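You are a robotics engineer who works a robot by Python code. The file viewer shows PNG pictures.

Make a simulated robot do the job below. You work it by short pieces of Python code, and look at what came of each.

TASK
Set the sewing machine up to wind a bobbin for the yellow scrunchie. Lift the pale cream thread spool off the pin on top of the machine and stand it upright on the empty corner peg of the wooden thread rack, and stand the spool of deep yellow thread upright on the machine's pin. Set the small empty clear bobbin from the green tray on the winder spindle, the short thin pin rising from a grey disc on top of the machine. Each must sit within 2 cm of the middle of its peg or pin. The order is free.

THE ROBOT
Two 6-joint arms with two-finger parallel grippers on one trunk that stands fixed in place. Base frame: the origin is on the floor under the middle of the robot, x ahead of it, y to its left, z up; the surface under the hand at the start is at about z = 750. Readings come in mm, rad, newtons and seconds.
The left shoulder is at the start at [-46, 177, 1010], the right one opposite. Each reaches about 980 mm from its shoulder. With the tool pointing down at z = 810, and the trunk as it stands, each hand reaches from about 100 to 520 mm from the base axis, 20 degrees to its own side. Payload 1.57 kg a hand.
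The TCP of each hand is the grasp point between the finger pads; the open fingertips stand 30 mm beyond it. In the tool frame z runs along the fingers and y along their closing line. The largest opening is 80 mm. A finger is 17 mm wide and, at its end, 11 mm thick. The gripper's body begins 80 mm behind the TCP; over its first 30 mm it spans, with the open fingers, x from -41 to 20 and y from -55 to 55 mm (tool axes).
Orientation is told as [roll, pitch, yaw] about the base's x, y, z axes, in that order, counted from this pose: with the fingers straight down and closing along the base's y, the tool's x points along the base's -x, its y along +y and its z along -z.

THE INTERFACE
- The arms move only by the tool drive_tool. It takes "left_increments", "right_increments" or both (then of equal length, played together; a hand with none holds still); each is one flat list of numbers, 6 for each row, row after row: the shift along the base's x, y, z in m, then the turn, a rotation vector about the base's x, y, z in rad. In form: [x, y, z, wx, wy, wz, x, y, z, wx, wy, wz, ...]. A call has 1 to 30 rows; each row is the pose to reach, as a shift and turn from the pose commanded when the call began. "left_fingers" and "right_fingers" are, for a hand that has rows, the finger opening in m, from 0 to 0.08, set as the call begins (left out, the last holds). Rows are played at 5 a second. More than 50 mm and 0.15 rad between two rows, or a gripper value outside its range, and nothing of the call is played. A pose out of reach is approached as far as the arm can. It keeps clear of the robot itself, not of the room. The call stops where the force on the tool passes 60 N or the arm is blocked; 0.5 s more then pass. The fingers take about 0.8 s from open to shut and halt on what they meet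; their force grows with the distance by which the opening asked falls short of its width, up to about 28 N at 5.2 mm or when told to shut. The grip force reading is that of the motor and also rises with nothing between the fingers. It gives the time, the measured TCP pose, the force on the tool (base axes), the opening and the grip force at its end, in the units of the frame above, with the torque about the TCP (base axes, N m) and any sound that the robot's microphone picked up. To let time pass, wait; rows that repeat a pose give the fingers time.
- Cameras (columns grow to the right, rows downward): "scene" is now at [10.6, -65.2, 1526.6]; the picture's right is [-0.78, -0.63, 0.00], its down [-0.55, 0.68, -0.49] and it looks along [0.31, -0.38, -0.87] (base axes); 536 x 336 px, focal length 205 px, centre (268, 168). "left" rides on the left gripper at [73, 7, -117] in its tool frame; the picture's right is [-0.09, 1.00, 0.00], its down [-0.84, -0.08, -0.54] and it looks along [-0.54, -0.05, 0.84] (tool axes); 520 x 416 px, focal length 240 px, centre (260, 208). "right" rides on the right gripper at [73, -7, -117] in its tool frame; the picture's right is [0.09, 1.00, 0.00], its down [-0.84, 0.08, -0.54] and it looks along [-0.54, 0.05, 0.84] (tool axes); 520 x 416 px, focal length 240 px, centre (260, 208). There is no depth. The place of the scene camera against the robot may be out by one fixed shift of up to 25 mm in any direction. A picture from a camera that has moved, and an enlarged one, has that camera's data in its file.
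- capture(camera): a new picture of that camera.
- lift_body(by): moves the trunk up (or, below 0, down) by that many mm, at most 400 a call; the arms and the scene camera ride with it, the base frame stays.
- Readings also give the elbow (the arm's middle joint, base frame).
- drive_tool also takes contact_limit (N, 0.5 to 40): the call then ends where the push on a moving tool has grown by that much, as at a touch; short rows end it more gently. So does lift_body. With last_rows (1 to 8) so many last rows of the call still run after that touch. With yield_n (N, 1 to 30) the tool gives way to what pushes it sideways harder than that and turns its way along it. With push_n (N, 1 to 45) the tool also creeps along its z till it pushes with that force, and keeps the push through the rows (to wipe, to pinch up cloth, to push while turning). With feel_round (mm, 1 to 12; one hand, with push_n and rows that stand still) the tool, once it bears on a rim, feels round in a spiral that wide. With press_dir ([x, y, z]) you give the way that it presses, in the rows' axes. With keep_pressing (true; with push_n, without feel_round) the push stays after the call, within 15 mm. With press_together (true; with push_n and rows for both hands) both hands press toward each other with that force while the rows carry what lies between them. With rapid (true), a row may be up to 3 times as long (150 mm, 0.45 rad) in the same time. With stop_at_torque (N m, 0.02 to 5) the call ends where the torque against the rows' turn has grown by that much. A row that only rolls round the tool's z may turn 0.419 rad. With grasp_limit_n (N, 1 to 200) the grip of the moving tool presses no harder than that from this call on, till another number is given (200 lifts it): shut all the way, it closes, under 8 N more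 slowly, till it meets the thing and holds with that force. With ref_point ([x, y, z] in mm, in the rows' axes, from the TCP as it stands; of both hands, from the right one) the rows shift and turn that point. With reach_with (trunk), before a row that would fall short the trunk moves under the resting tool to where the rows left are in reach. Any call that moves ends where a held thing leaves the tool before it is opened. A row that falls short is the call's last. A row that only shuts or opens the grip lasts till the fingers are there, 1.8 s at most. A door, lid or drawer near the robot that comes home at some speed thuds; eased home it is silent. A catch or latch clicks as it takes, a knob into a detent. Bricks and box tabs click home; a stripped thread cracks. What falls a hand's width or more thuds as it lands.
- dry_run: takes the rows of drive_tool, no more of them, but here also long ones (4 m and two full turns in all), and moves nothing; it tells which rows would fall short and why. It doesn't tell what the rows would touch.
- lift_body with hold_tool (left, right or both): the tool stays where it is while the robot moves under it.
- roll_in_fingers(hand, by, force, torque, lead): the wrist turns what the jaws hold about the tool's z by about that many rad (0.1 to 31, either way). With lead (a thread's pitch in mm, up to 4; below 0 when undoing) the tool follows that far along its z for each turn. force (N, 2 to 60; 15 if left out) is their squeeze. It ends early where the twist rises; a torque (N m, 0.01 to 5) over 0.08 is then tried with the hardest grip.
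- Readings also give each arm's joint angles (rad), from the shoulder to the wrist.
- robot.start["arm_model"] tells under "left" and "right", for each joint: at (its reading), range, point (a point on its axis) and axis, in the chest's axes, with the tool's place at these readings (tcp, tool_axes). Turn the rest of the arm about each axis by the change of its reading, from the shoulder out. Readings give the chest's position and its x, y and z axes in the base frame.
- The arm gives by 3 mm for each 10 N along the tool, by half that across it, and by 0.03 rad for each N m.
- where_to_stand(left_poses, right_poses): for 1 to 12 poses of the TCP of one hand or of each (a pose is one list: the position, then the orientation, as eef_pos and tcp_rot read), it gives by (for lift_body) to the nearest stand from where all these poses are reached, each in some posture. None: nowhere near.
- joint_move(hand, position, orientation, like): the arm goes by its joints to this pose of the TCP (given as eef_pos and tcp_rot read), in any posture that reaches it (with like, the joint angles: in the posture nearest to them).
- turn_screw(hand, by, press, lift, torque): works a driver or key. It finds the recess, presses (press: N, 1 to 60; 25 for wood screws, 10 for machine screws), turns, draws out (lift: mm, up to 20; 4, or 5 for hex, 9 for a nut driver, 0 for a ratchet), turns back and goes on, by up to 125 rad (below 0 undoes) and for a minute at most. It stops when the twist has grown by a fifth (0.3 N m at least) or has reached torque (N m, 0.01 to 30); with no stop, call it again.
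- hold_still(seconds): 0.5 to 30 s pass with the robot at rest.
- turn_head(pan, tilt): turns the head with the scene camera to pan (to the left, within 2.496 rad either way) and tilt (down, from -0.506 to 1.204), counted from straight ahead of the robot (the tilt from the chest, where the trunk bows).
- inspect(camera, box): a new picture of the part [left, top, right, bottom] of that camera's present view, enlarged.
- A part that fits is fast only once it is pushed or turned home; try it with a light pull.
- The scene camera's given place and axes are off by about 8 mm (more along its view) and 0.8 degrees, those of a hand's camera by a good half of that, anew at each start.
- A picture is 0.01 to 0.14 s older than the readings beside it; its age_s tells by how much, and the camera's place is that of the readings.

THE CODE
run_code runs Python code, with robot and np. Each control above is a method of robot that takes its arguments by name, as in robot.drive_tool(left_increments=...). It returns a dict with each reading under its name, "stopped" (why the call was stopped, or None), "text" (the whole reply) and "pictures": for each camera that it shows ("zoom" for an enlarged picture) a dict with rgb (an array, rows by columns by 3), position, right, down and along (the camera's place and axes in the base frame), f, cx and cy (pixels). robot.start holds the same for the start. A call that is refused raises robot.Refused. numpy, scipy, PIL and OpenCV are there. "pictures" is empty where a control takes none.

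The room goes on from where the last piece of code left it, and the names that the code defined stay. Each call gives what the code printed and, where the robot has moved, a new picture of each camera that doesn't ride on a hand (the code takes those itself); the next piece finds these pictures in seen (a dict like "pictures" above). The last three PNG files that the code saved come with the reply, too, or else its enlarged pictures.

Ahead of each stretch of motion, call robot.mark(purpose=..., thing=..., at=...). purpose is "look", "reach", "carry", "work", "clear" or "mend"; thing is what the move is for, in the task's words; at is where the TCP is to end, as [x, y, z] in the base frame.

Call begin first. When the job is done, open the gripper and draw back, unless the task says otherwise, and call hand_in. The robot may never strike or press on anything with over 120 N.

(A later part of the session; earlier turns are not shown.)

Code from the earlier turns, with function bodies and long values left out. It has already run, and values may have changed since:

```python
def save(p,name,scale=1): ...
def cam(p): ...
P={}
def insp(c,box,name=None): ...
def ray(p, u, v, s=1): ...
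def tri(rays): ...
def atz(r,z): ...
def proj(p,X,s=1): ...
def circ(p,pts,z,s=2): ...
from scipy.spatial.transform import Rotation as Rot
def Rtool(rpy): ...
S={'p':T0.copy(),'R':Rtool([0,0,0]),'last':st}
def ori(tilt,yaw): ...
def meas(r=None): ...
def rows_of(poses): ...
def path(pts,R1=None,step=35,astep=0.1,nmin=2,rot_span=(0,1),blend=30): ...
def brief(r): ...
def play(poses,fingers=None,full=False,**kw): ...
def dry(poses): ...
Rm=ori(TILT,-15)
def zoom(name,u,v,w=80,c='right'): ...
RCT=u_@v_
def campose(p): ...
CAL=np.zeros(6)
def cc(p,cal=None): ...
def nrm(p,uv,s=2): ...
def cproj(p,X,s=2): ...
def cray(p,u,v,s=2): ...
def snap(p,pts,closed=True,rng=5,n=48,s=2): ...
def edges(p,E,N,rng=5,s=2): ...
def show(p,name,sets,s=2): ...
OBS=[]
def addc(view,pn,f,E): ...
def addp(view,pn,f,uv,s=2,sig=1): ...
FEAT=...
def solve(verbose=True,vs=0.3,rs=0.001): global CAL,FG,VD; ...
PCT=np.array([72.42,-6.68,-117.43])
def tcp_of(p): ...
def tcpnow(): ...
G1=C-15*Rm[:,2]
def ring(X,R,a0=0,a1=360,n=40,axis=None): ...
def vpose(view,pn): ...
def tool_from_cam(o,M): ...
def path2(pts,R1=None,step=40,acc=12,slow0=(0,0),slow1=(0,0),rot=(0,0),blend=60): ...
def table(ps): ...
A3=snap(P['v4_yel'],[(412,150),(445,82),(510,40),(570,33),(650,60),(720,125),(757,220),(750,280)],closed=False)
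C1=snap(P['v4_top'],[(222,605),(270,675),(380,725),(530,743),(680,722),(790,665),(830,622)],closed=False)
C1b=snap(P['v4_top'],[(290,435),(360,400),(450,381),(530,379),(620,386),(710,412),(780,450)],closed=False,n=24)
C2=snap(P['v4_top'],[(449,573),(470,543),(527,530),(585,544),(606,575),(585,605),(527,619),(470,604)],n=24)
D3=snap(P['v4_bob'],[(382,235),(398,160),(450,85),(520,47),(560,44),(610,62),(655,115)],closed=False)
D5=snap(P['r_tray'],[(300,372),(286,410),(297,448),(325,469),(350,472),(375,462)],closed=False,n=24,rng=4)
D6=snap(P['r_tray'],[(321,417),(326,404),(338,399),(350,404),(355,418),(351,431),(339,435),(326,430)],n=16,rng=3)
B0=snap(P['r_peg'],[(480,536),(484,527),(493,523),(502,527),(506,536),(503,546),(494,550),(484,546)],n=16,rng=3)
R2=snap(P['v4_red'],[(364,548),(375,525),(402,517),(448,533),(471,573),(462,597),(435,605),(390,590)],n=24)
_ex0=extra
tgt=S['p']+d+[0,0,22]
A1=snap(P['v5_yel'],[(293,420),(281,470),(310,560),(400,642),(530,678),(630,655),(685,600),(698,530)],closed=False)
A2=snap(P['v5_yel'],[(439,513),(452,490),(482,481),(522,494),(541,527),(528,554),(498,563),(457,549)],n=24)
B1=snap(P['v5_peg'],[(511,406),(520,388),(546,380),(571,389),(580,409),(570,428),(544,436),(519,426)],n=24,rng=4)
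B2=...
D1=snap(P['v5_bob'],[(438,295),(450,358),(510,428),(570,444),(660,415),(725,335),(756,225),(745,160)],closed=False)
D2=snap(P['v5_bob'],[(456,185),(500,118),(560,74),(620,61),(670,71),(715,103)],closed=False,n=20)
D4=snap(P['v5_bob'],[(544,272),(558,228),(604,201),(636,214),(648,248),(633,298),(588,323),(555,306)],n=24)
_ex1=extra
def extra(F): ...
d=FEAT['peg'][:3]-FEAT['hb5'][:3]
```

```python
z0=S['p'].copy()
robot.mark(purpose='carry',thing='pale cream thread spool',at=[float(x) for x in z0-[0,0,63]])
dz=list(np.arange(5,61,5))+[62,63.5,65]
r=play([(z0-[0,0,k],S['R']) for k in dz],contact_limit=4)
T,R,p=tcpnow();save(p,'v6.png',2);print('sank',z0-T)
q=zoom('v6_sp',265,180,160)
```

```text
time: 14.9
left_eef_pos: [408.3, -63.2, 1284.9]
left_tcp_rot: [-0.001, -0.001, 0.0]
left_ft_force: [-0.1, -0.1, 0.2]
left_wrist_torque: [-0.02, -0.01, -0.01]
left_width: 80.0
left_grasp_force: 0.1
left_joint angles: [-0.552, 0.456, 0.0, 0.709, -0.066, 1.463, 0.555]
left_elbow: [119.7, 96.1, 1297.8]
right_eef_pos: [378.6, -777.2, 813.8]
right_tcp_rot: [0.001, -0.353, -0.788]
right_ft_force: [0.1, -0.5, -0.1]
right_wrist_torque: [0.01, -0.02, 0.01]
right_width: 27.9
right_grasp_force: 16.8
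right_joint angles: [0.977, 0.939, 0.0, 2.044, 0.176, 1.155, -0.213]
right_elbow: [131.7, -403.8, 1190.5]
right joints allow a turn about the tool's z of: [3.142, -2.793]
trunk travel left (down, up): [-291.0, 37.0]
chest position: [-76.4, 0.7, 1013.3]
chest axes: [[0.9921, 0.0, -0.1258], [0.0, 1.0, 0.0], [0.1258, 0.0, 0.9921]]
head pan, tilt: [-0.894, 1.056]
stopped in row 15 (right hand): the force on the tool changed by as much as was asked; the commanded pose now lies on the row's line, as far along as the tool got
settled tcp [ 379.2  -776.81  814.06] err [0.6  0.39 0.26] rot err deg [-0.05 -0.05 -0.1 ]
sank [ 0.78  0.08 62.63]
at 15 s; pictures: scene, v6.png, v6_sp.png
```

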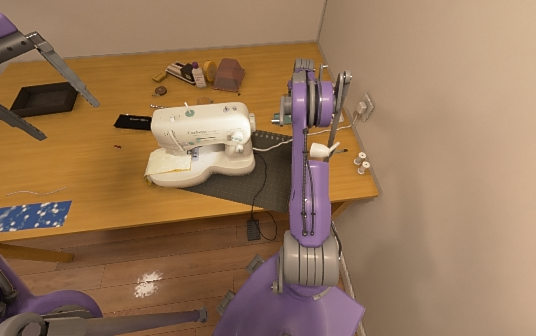

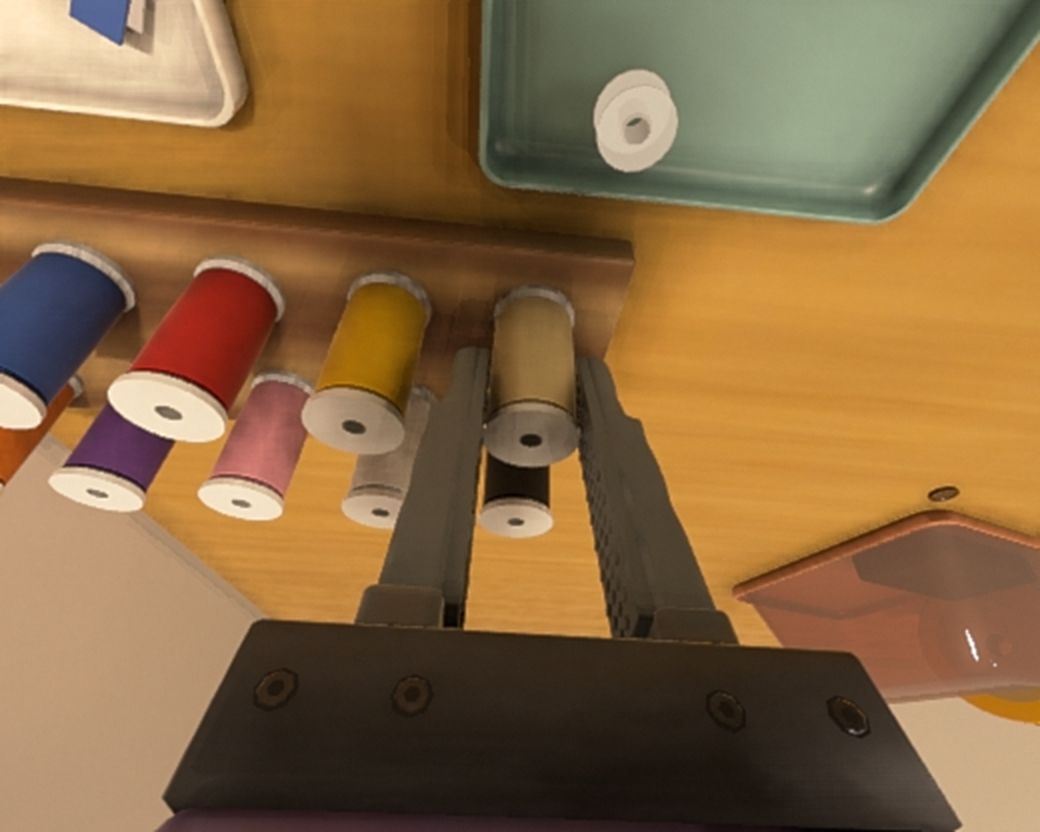

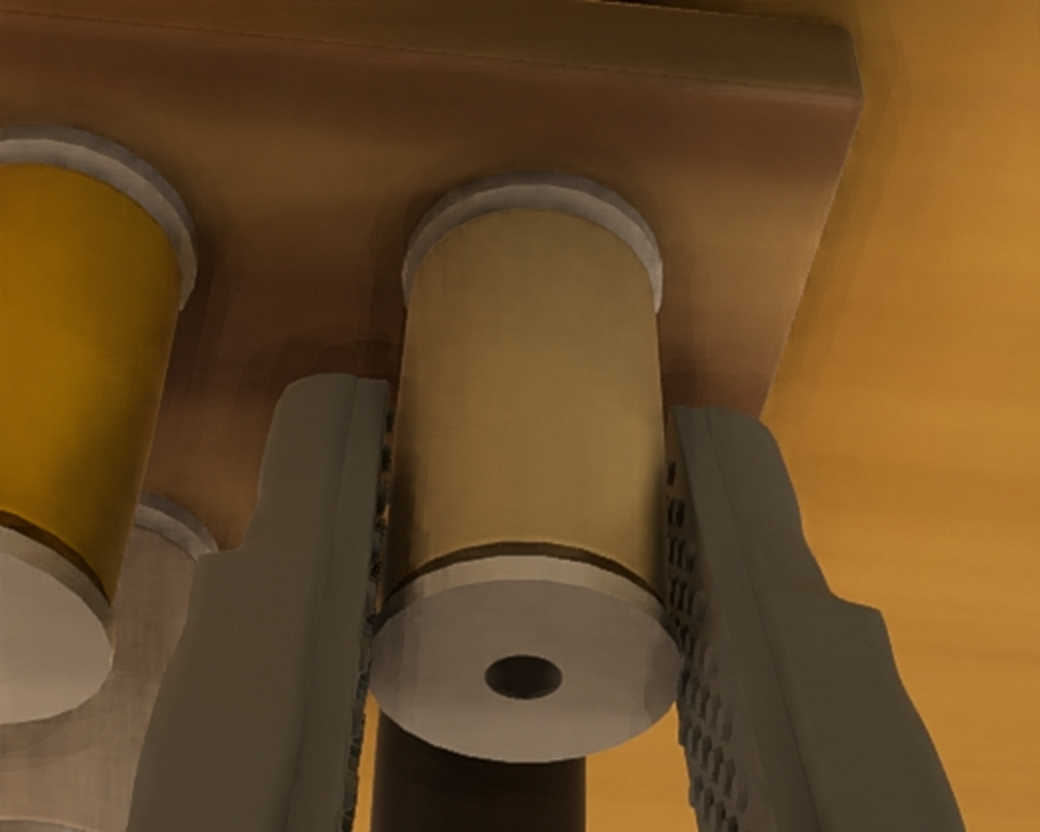

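```python
zoom('v6_yel',184,182,130);zoom('v6_bob',318,62,100);zoom('v6_tray',370,70,280)
Mc=RCT@Rot.from_rotvec(CAL[3:]).as_matrix();oc=PCT+RCT@CAL[:3]
for uv in [(197,555),(243,547),(285,392),(388,381),(160,690),(880,610),(830,594),(770,430),(675,408),(910,700)]:
    d=Mc@np.r_[nrm(P['v6_sp'],uv)[0],1];print(uv,oc+d*(8-oc[0])/d[0])
```

```text
(197, 555) [  8.   -28.71  -6.7 ]
(243, 547) [  8.   -25.16  -4.83]
(285, 392) [  8.   -24.9   25.62]
(388, 381) [  8.   -14.81  30.35]
(160, 690) [  8.   -28.47 -25.62]
(880, 610) [ 8.   28.75 -6.58]
(830, 594) [ 8.   24.81 -4.64]
(770, 430) [ 8.   24.55 26.67]
(675, 408) [ 8.   15.05 29.94]
(910, 700) [  8.    28.29 -19.48]
at 15 s; pictures: v6_yel.png, v6_bob.png, v6_tray.png
```

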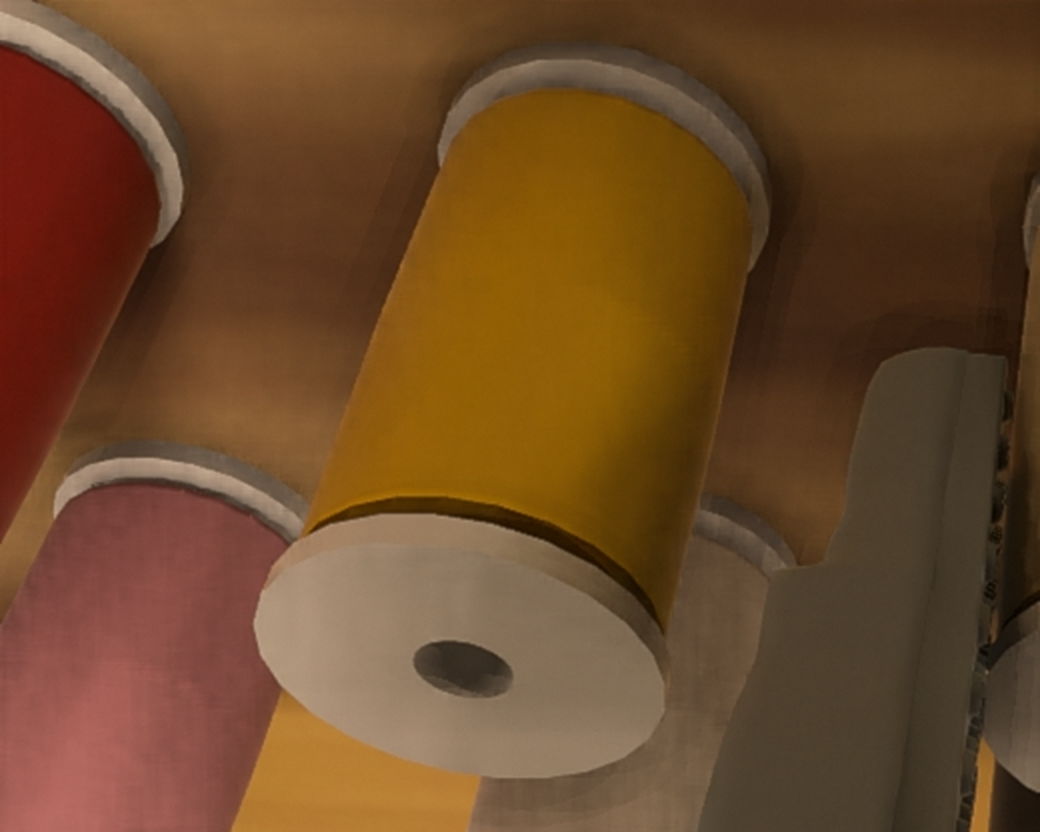

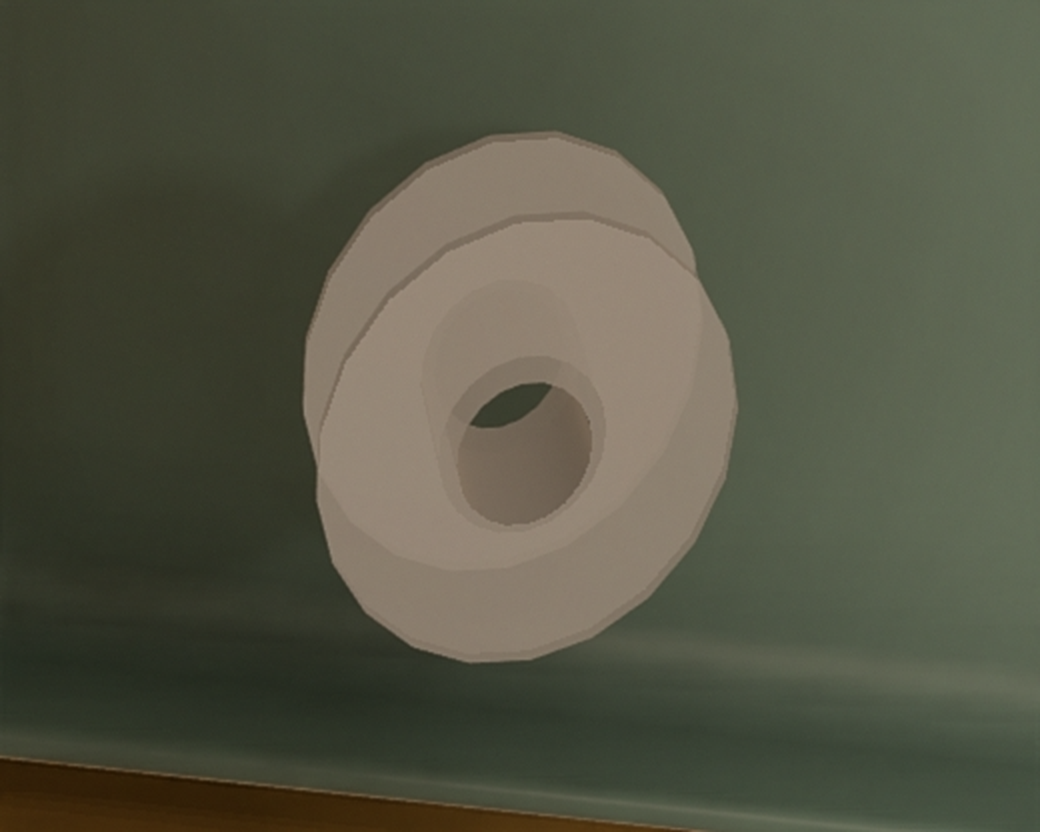

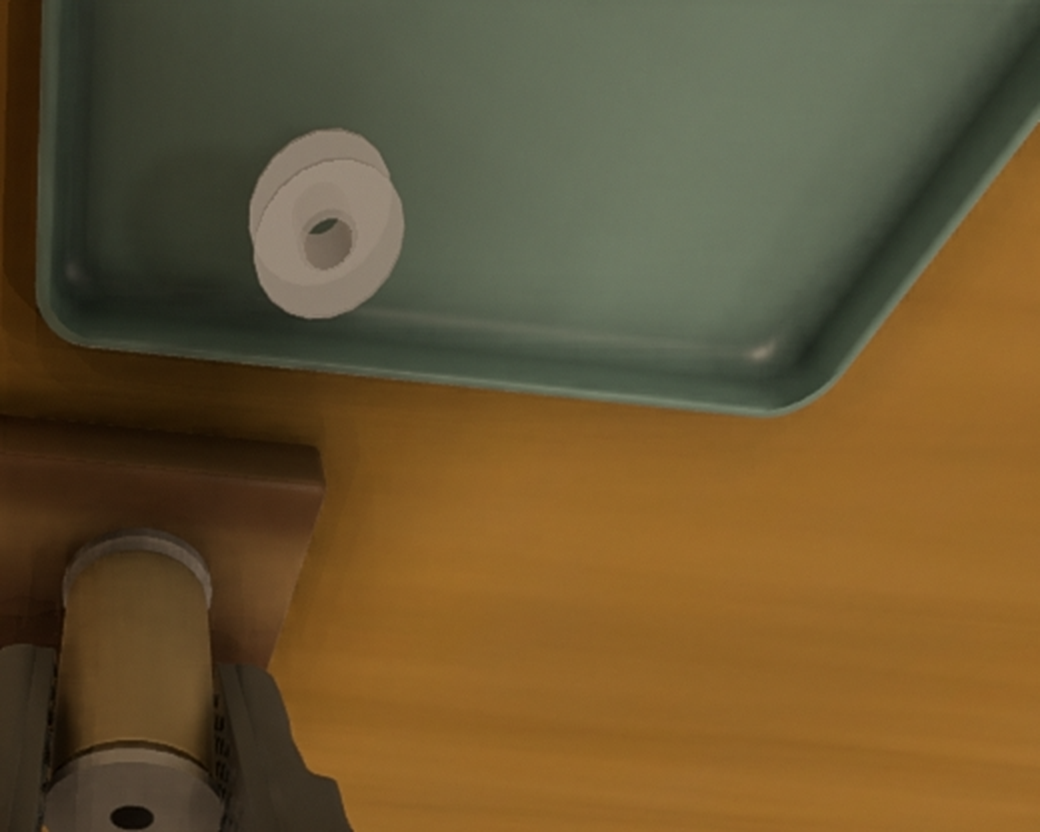

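```python
A1=snap(P['v6_yel'],[(259,598),(258,645),(300,703),(400,757),(520,778),(610,764),(655,728),(665,695)],closed=False)
A2=snap(P['v6_yel'],[(414,662),(425,645),(455,640),(495,652),(513,676),(502,693),(472,698),(432,686)],n=24)
A3=snap(P['v6_yel'],[(441,135),(470,85),(520,52),(580,44),(660,62),(730,112),(768,185)],closed=False)
D1=snap(P['v6_bob'],[(317,490),(333,563),(412,646),(480,662),(590,638),(690,540),(738,408),(715,305)],closed=False)
D2=snap(P['v6_bob'],[(345,362),(392,298),(450,252),(515,222),(590,219),(650,237)],closed=False,n=20)
D3=snap(P['v6_bob'],[(304,400),(310,335),(345,245),(425,164),(490,135),(555,131),(620,153),(680,222)],closed=False)
D4=snap(P['v6_bob'],[(458,465),(478,415),(535,382),(575,395),(592,440),(570,498),(513,525),(473,508)],n=24)
addc('v6','v6_yel','yel',A1);addc('v6','v6_yel','yel/h',A2);addc('v6','v6_yel','yelb',A3)
addc('v6','v6_bob','bob',np.r_[D1,D2]);addc('v6','v6_bob','bob/h',D4);addc('v6','v6_bob','bobb',D3)
R1=snap(P['v4_red'],[(215,420),(197,485),(235,580),(340,680),(480,730),(570,718),(625,660),(638,610)],closed=False)
addc('v4','v4_red','red',R1);addc('v4','v4_red','red/h',R2);FEAT['red']=[310,-853,816,14.5,3.5]
addp('v6','v6_tray','x',(0,0)) ; OBS.pop()
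P['v6']=p
addp('v6','v6','red',(169.5,412),sig=6)
solve(False,vs=0.7,rs=0.0015)
T6,R6=tool_from_cam(*vpose('v6','v6_yel'));print('tcp',T6,S['p'])
robot.mark(purpose='clear',thing='pale cream thread spool',at=[float(x) for x in S['p']+[0,0,40]])
r=play([(S['p'],S['R'])],fingers=38)
q=zoom('v7',230,180,260)
```

```text
cost 175.6 CAL [-4.56 -3.66 -2.4 ] [ 0.28  0.36 -0.1 ] sd [0.29 0.45 1.38] [0.07 0.09 0.07] finger [ 8.11 29.9   0.63]
cream [ 483.37 -297.7  1085.23   14.47    3.51] sd [1.13 0.52 1.29]
disc [ 401.28 -379.81 1030.47   10.95   -0.  ] sd [1.02 0.47 1.33]
spin [ 401.23 -379.86 1043.51    2.58   -0.  ] sd [1.02 0.46 1.31]
btn [ 731.92 -552.06  750.91    0.     -0.  ] sd [1.91 1.13 2.12]
stop [ 382.07 -398.93 1038.8     0.      0.  ] sd [1.   0.47 1.35]
btn2 [ 655.74 -677.16  749.95    0.     -0.  ] sd [1.31 0.99 1.47]
tape [ 995.5  -433.76  766.46    0.     -0.  ] sd [8.08 2.26 5.54]
yel [ 346.25 -816.62  816.66   14.48    3.54] sd [0.88 0.78 1.27]
yelb [ 346.29 -816.59  761.65   14.46    0.  ] sd [0.89 0.79 1.33]
peg [ 382.9  -779.58  802.05    2.3     0.  ] sd [0.92 0.76 1.32]
pegb [ 382.89 -779.59  761.62   -0.      0.  ] sd [0.92 0.77 1.35]
hb [ 378.53 -773.11  853.14   14.47   -0.  ] sd [0.97 0.79 1.38]
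ht [ 378.13 -772.98  908.25   14.47    3.55] sd [0.94 0.76 1.22]
bob [ 349.64 -719.49  763.74   10.1     3.25] sd [0.93 0.7  1.38]
bobb [ 349.75 -719.52  751.98   10.09   -0.  ] sd [0.93 0.71 1.45]
hb5 [ 382.86 -779.5   824.62   14.47    0.  ] sd [0.98 0.8  1.4 ]
red [ 309.51 -854.13  815.85   14.58    3.57] sd [0.88 1.04 1.46]
tcp [ 379.36 -776.41  813.4 ] [ 378.6 -777.2  813.8]
t 15.7 stopped None pos [378.6, -777.2, 813.8] rot [-0.001, -0.353, -0.788] F [0.4, 0.7, -0.3] T [0.03, 0.03, 0.0] w 38.0 g 0.2
at 16 s; pictures: scene, v7.png
```

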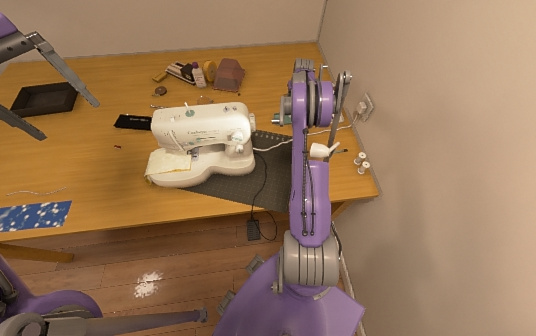

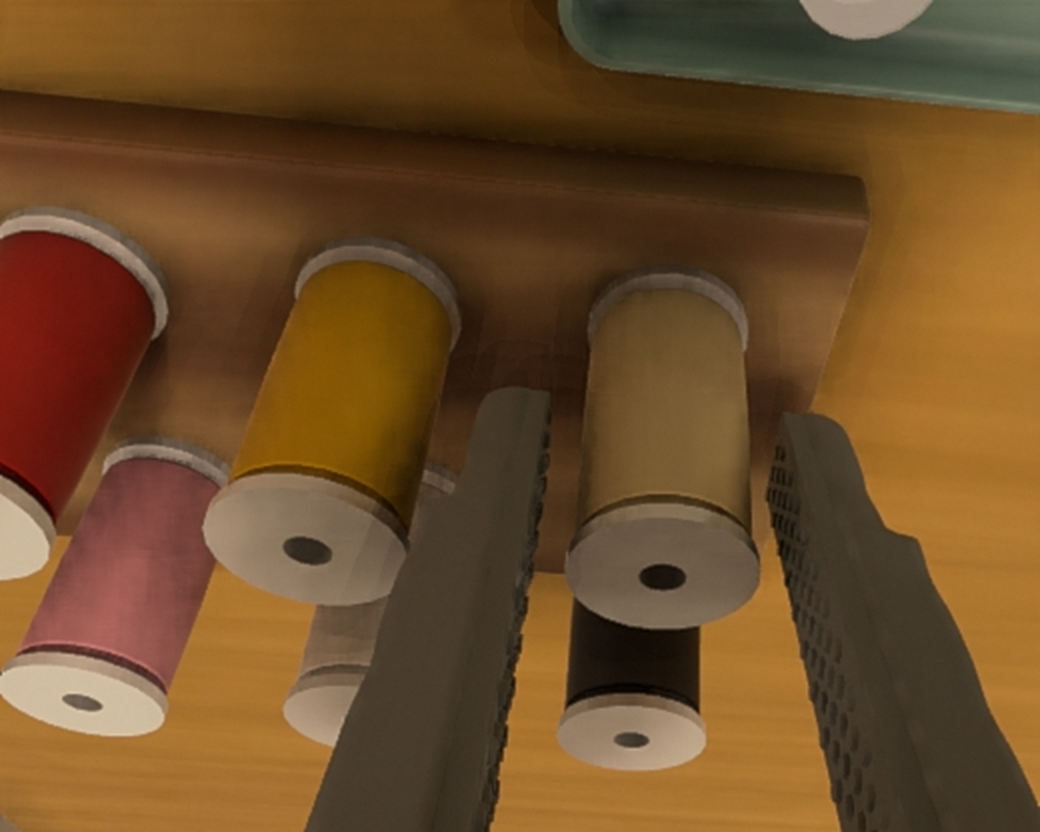

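```python
S['p']=np.array([379.98,-776.72,814.2])
sh=np.r_[FEAT['yel'][:2]-FEAT['hb5'][:2],0];print(sh)
G2=S['p']+sh+[0,0,0.5]
ps=path2([S['p']+[0,0,54],G2+[0,0,54],G2],step=20,blend=[(13,16),(16,13)],slow1=(35,14));table(ps)
robot.mark(purpose='reach',thing='spool of deep yellow thread',at=[float(x) for x in G2])
r=play(ps)
T,R,p=tcpnow()
q=zoom('v8',265,185,140);q=zoom('v8w',265,180,280)
```

```text
[-36.61 -37.12   0.  ]
[ 380. -777.  822.] 8 0.0 | [ 380. -777.  839.] 17 0.0 | [ 380. -777.  858.] 19 0.0 | [ 370. -787.  868.] 17 0.0 | [ 357. -800.  869.] 19 0.0 | [ 345. -812.  864.] 18 0.0 | [ 343. -814.  848.] 16 0.0 | [ 343. -814.  835.] 13 0.0 | [ 343. -814.  822.] 13 0.0 | [ 343. -814.  815.] 7 0.0 | 
t 18.0 stopped None pos [342.6, -814.0, 814.3] rot [0.001, -0.353, -0.788] F [0.4, 0.3, -0.1] T [0.01, -0.02, 0.02] w 38.0 g 0.2
settled tcp [ 343.43 -814.63  814.99] err [ 0.06 -0.79  0.29] rot err deg [-0.09 -0.18 -0.06]
at 18 s; pictures: scene, v8.png, v8w.png
```

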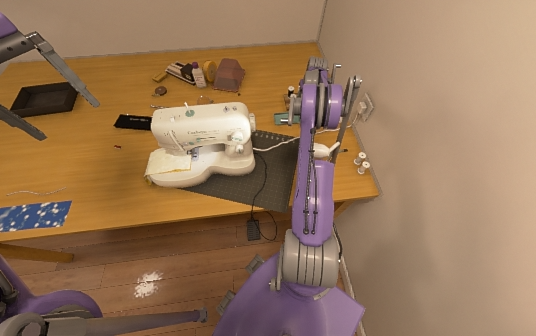

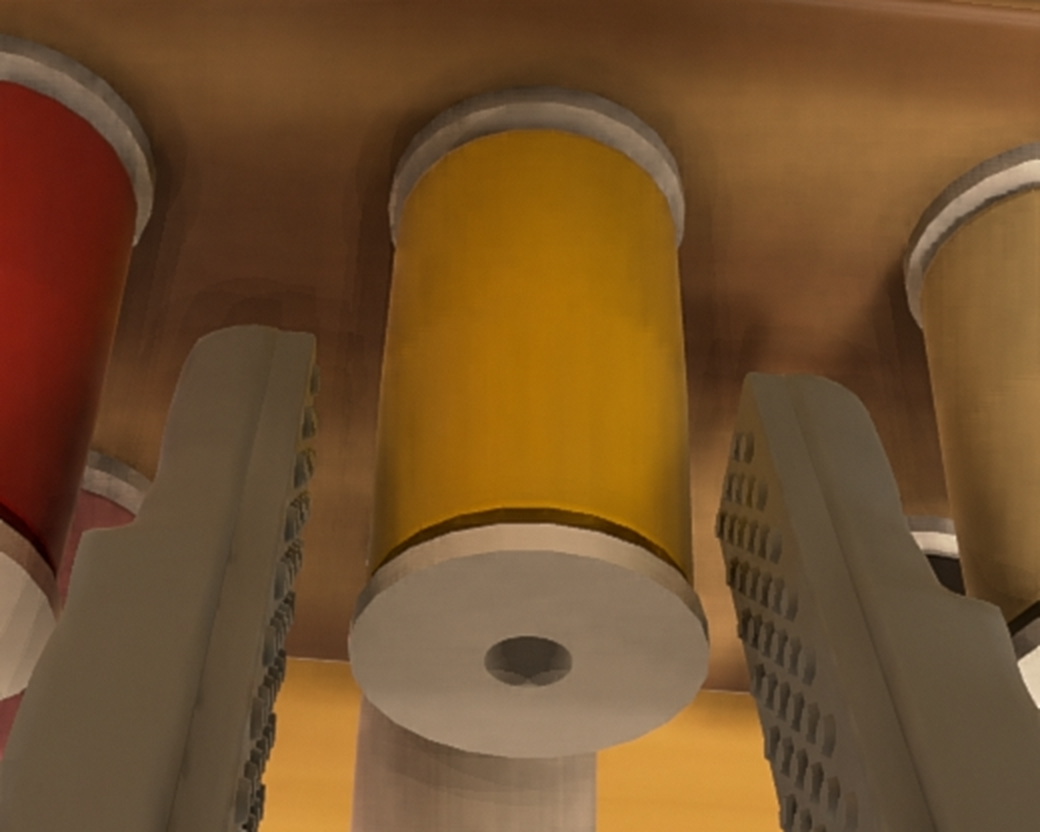

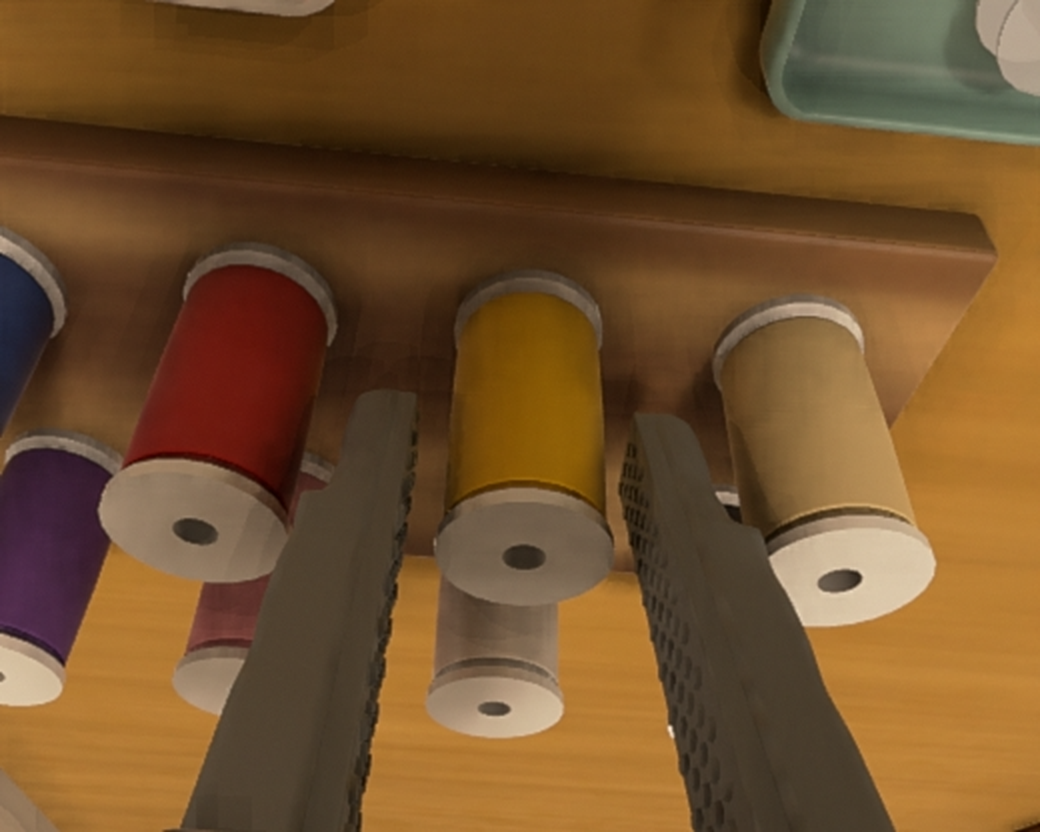

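```python
r=play([(S['p'],S['R'])],fingers=0,grasp_limit_n=16)
q=insp('scene',[165,85,225,125],'s_pin');save(q,'s_pin.png',2);print(cam(q))
for h in [0,20,30,40,50]: print(h,proj(q,np.array([488.3,-288.6,1038+h]),2))
q=zoom('v9',265,185,140)
```

```text
t 19.1 stopped None pos [342.6, -813.8, 814.5] rot [0.001, -0.353, -0.788] F [-0.9, 0.0, -0.4] T [0.01, 0.03, 0.01] w 28.2 g 16.3
{'position': [10.6, -65.2, 1526.6], 'right': [-0.78, -0.626, 0.0], 'down': [-0.545, 0.678, -0.493], 'along': [0.308, -0.384, -0.87], 'f': 1722.3, 'cx': 881.2, 'cy': 697.2, 'age_s': 0.12}
0 [545.57 498.71]
20 [512.53 421.44]
30 [495.33 381.21]
40 [477.64 339.86]
50 [459.46 297.34]
at 19 s; pictures: scene, s_pin.png, v9.png
```

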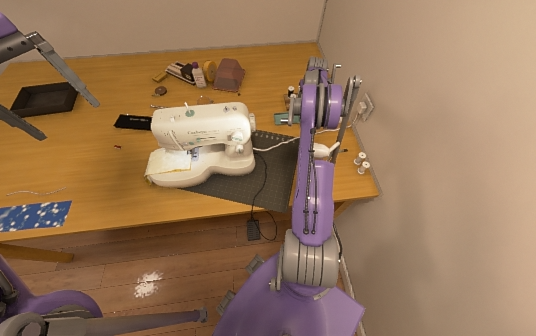

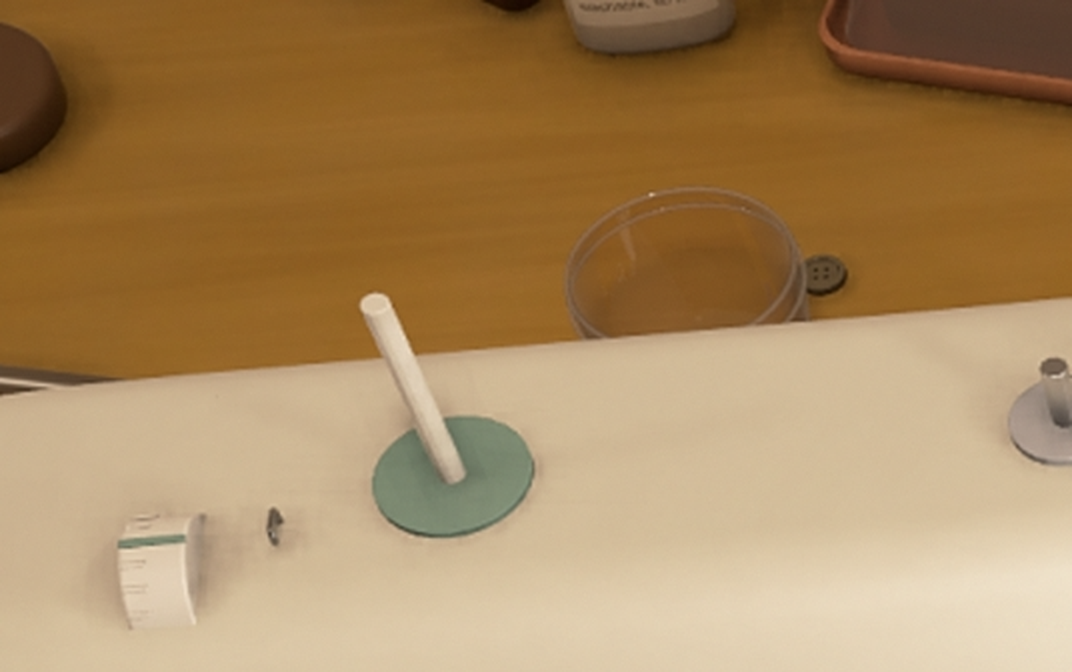

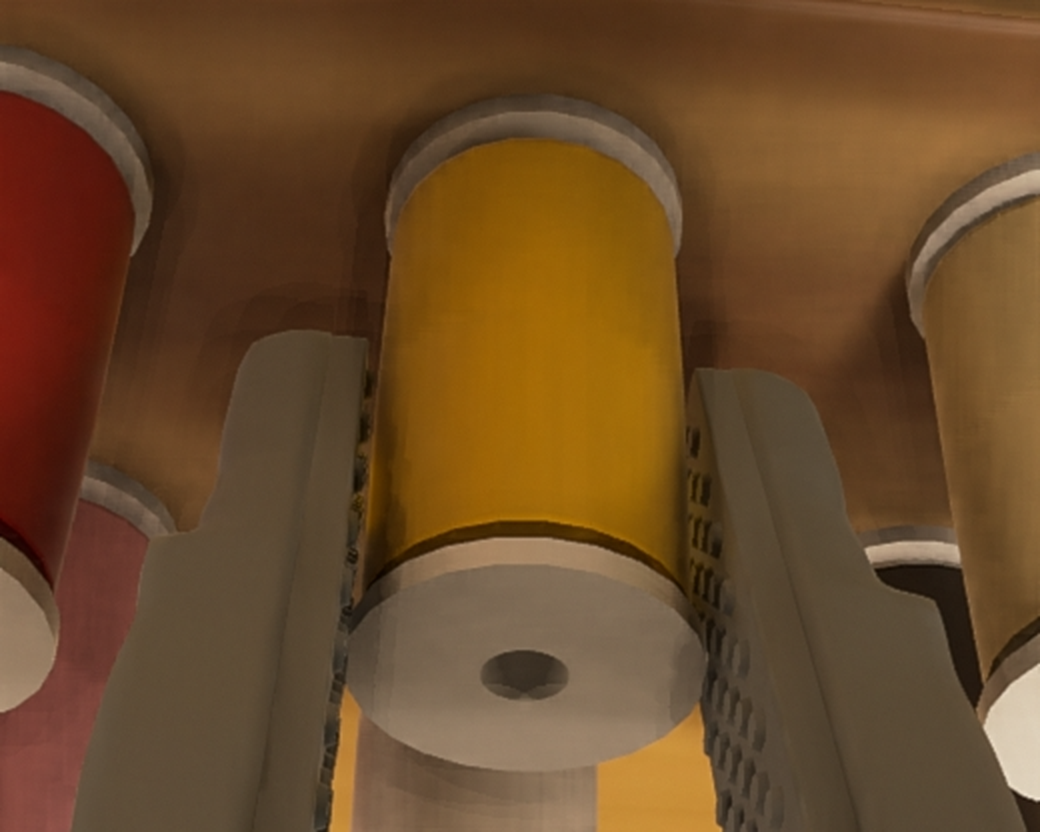

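```python
bot_tool=np.array([13.14,0.16,50.4])
above=np.array([483.8,-297.8,1097.5])-Rm@bot_tool;print(above,G1)
ps=path2([S['p']+[0,0,125],[400,-630,1175],above+[0,0,32],above],Rm,step=45,slow0=(42,16),rot=(70,50),blend=[(58,70),(120,130),(60,26)])
table(ps);dry(ps)
robot.mark(purpose='carry',thing='spool of deep yellow thread',at=[float(x) for x in above-[0,0,67]])
r=play(ps)
T,R,p=tcpnow()
zoom('v10_pin',265,135,100);zoom('v10_top',265,208,80);q=zoom('v10',240,140,400)
```

```text
[ 479.03 -296.69 1149.35] [ 479.17 -296.82 1082.84]
[ 343. -814.  824.] 9 0.0 | [ 343. -814.  839.] 16 0.0 | [ 343. -814.  855.] 16 0.0 | [ 343. -814.  875.] 20 0.0 | [ 344. -812.  907.] 32 0.01 | [ 348. -799.  948.] 42 0.02 | [ 355. -778.  986.] 44 0.03 | [ 363. -751. 1020.] 44 0.04 | [ 371. -724. 1055.] 44 0.04 | [ 379. -697. 1089.] 44 0.04 | [ 388. -666. 1120.] 44 0.04 | [ 398. -631. 1145.] 44 0.04 | [ 408. -592. 1163.] 44 0.04 | [ 419. -550. 1173.] 44 0.04 | [ 429. -507. 1177.] 44 0.04 | [ 439. -464. 1178.] 44 0.04 | [ 450. -421. 1179.] 44 0.03 | [ 460. -377. 1180.] 44 0.03 | [ 470. -336. 1180.] 42 0.02 | [ 477. -307. 1173.] 31 0.0 | [ 479. -297. 1157.] 19 0.0 | [ 479. -297. 1149.] 8 0.0 | 
22 rows: every row is in reach
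t 24.0 stopped None pos [478.1, -297.3, 1149.4] rot [0.001, -0.352, -0.262] F [-0.6, -0.5, -0.1] T [-0.01, 0.04, -0.02] w 28.1 g 16.4
settled tcp [ 478.12 -296.81 1150.19] err [-0.92 -0.12  0.83] rot err deg [ 0.2  -0.08  0.13]
at 24 s; pictures: scene, v10_pin.png, v10_top.png, v10.png
```

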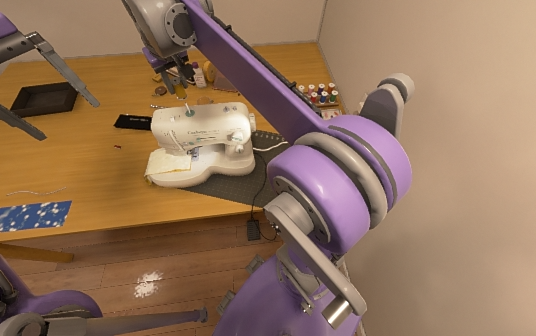

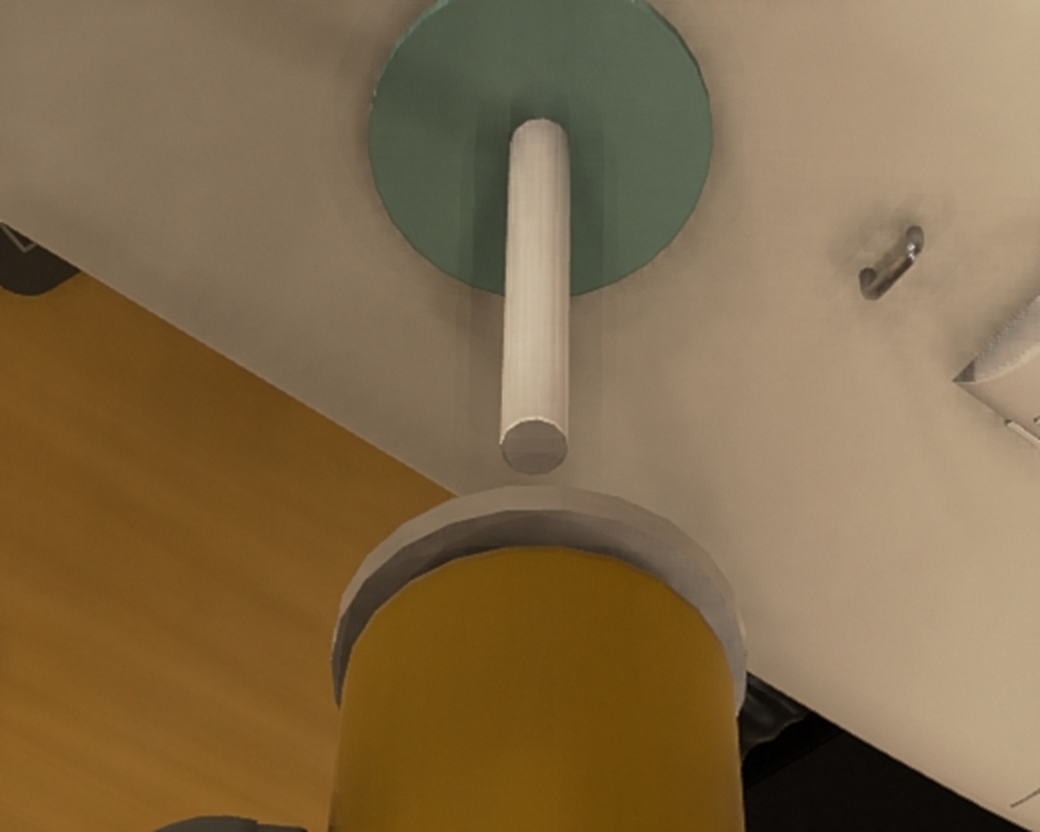

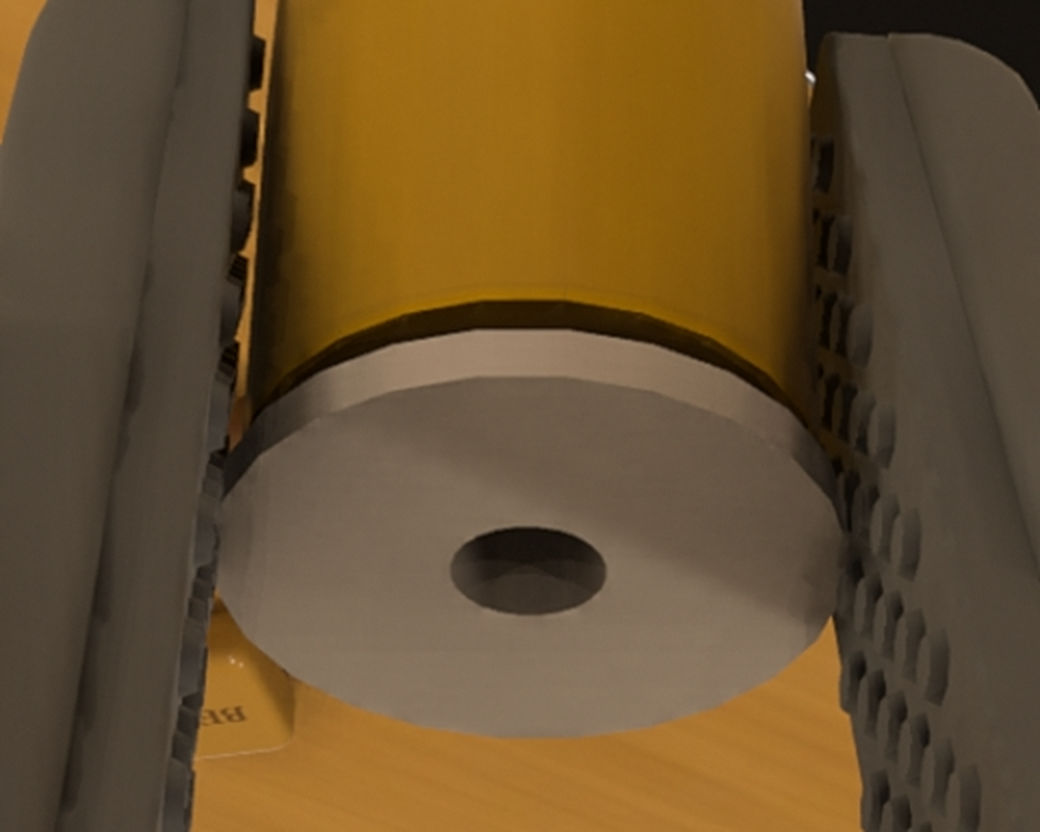

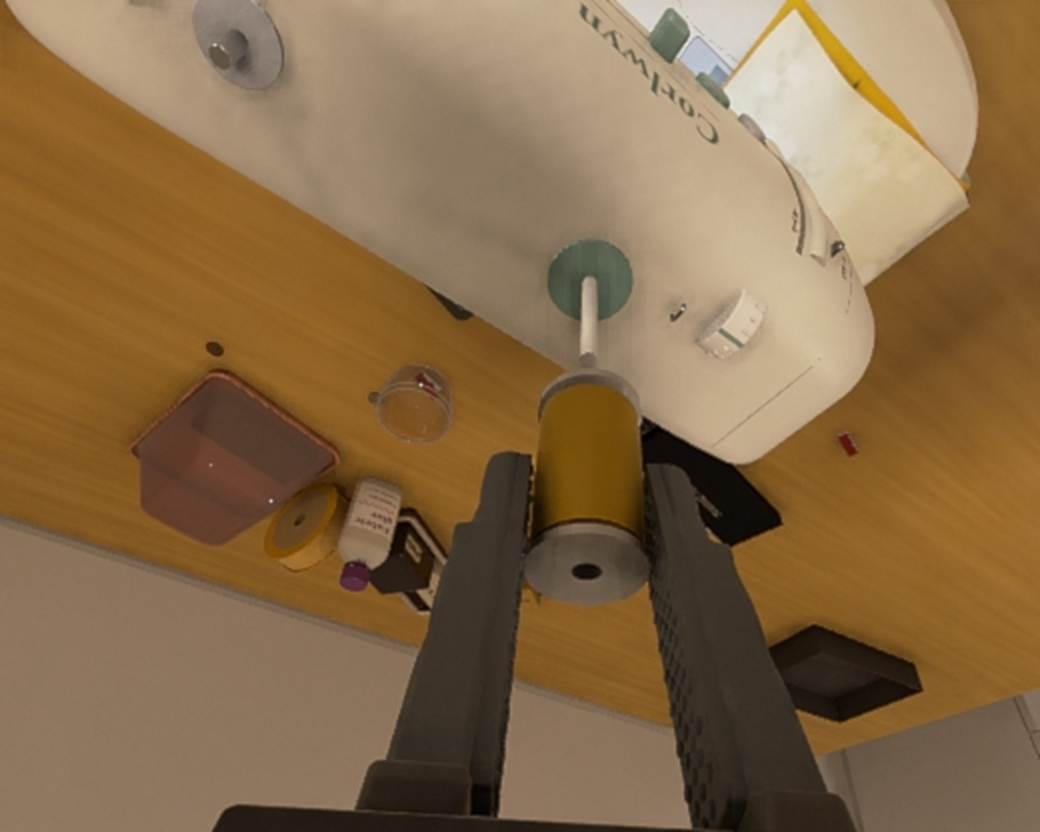

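```python
zoom('v10_felt',267,125,90);zoom('v10_wind',128,30,80);zoom('v10_btn',150,145,110)
```

```text
at 24 s; pictures: v10_felt.png, v10_wind.png, v10_btn.png
```

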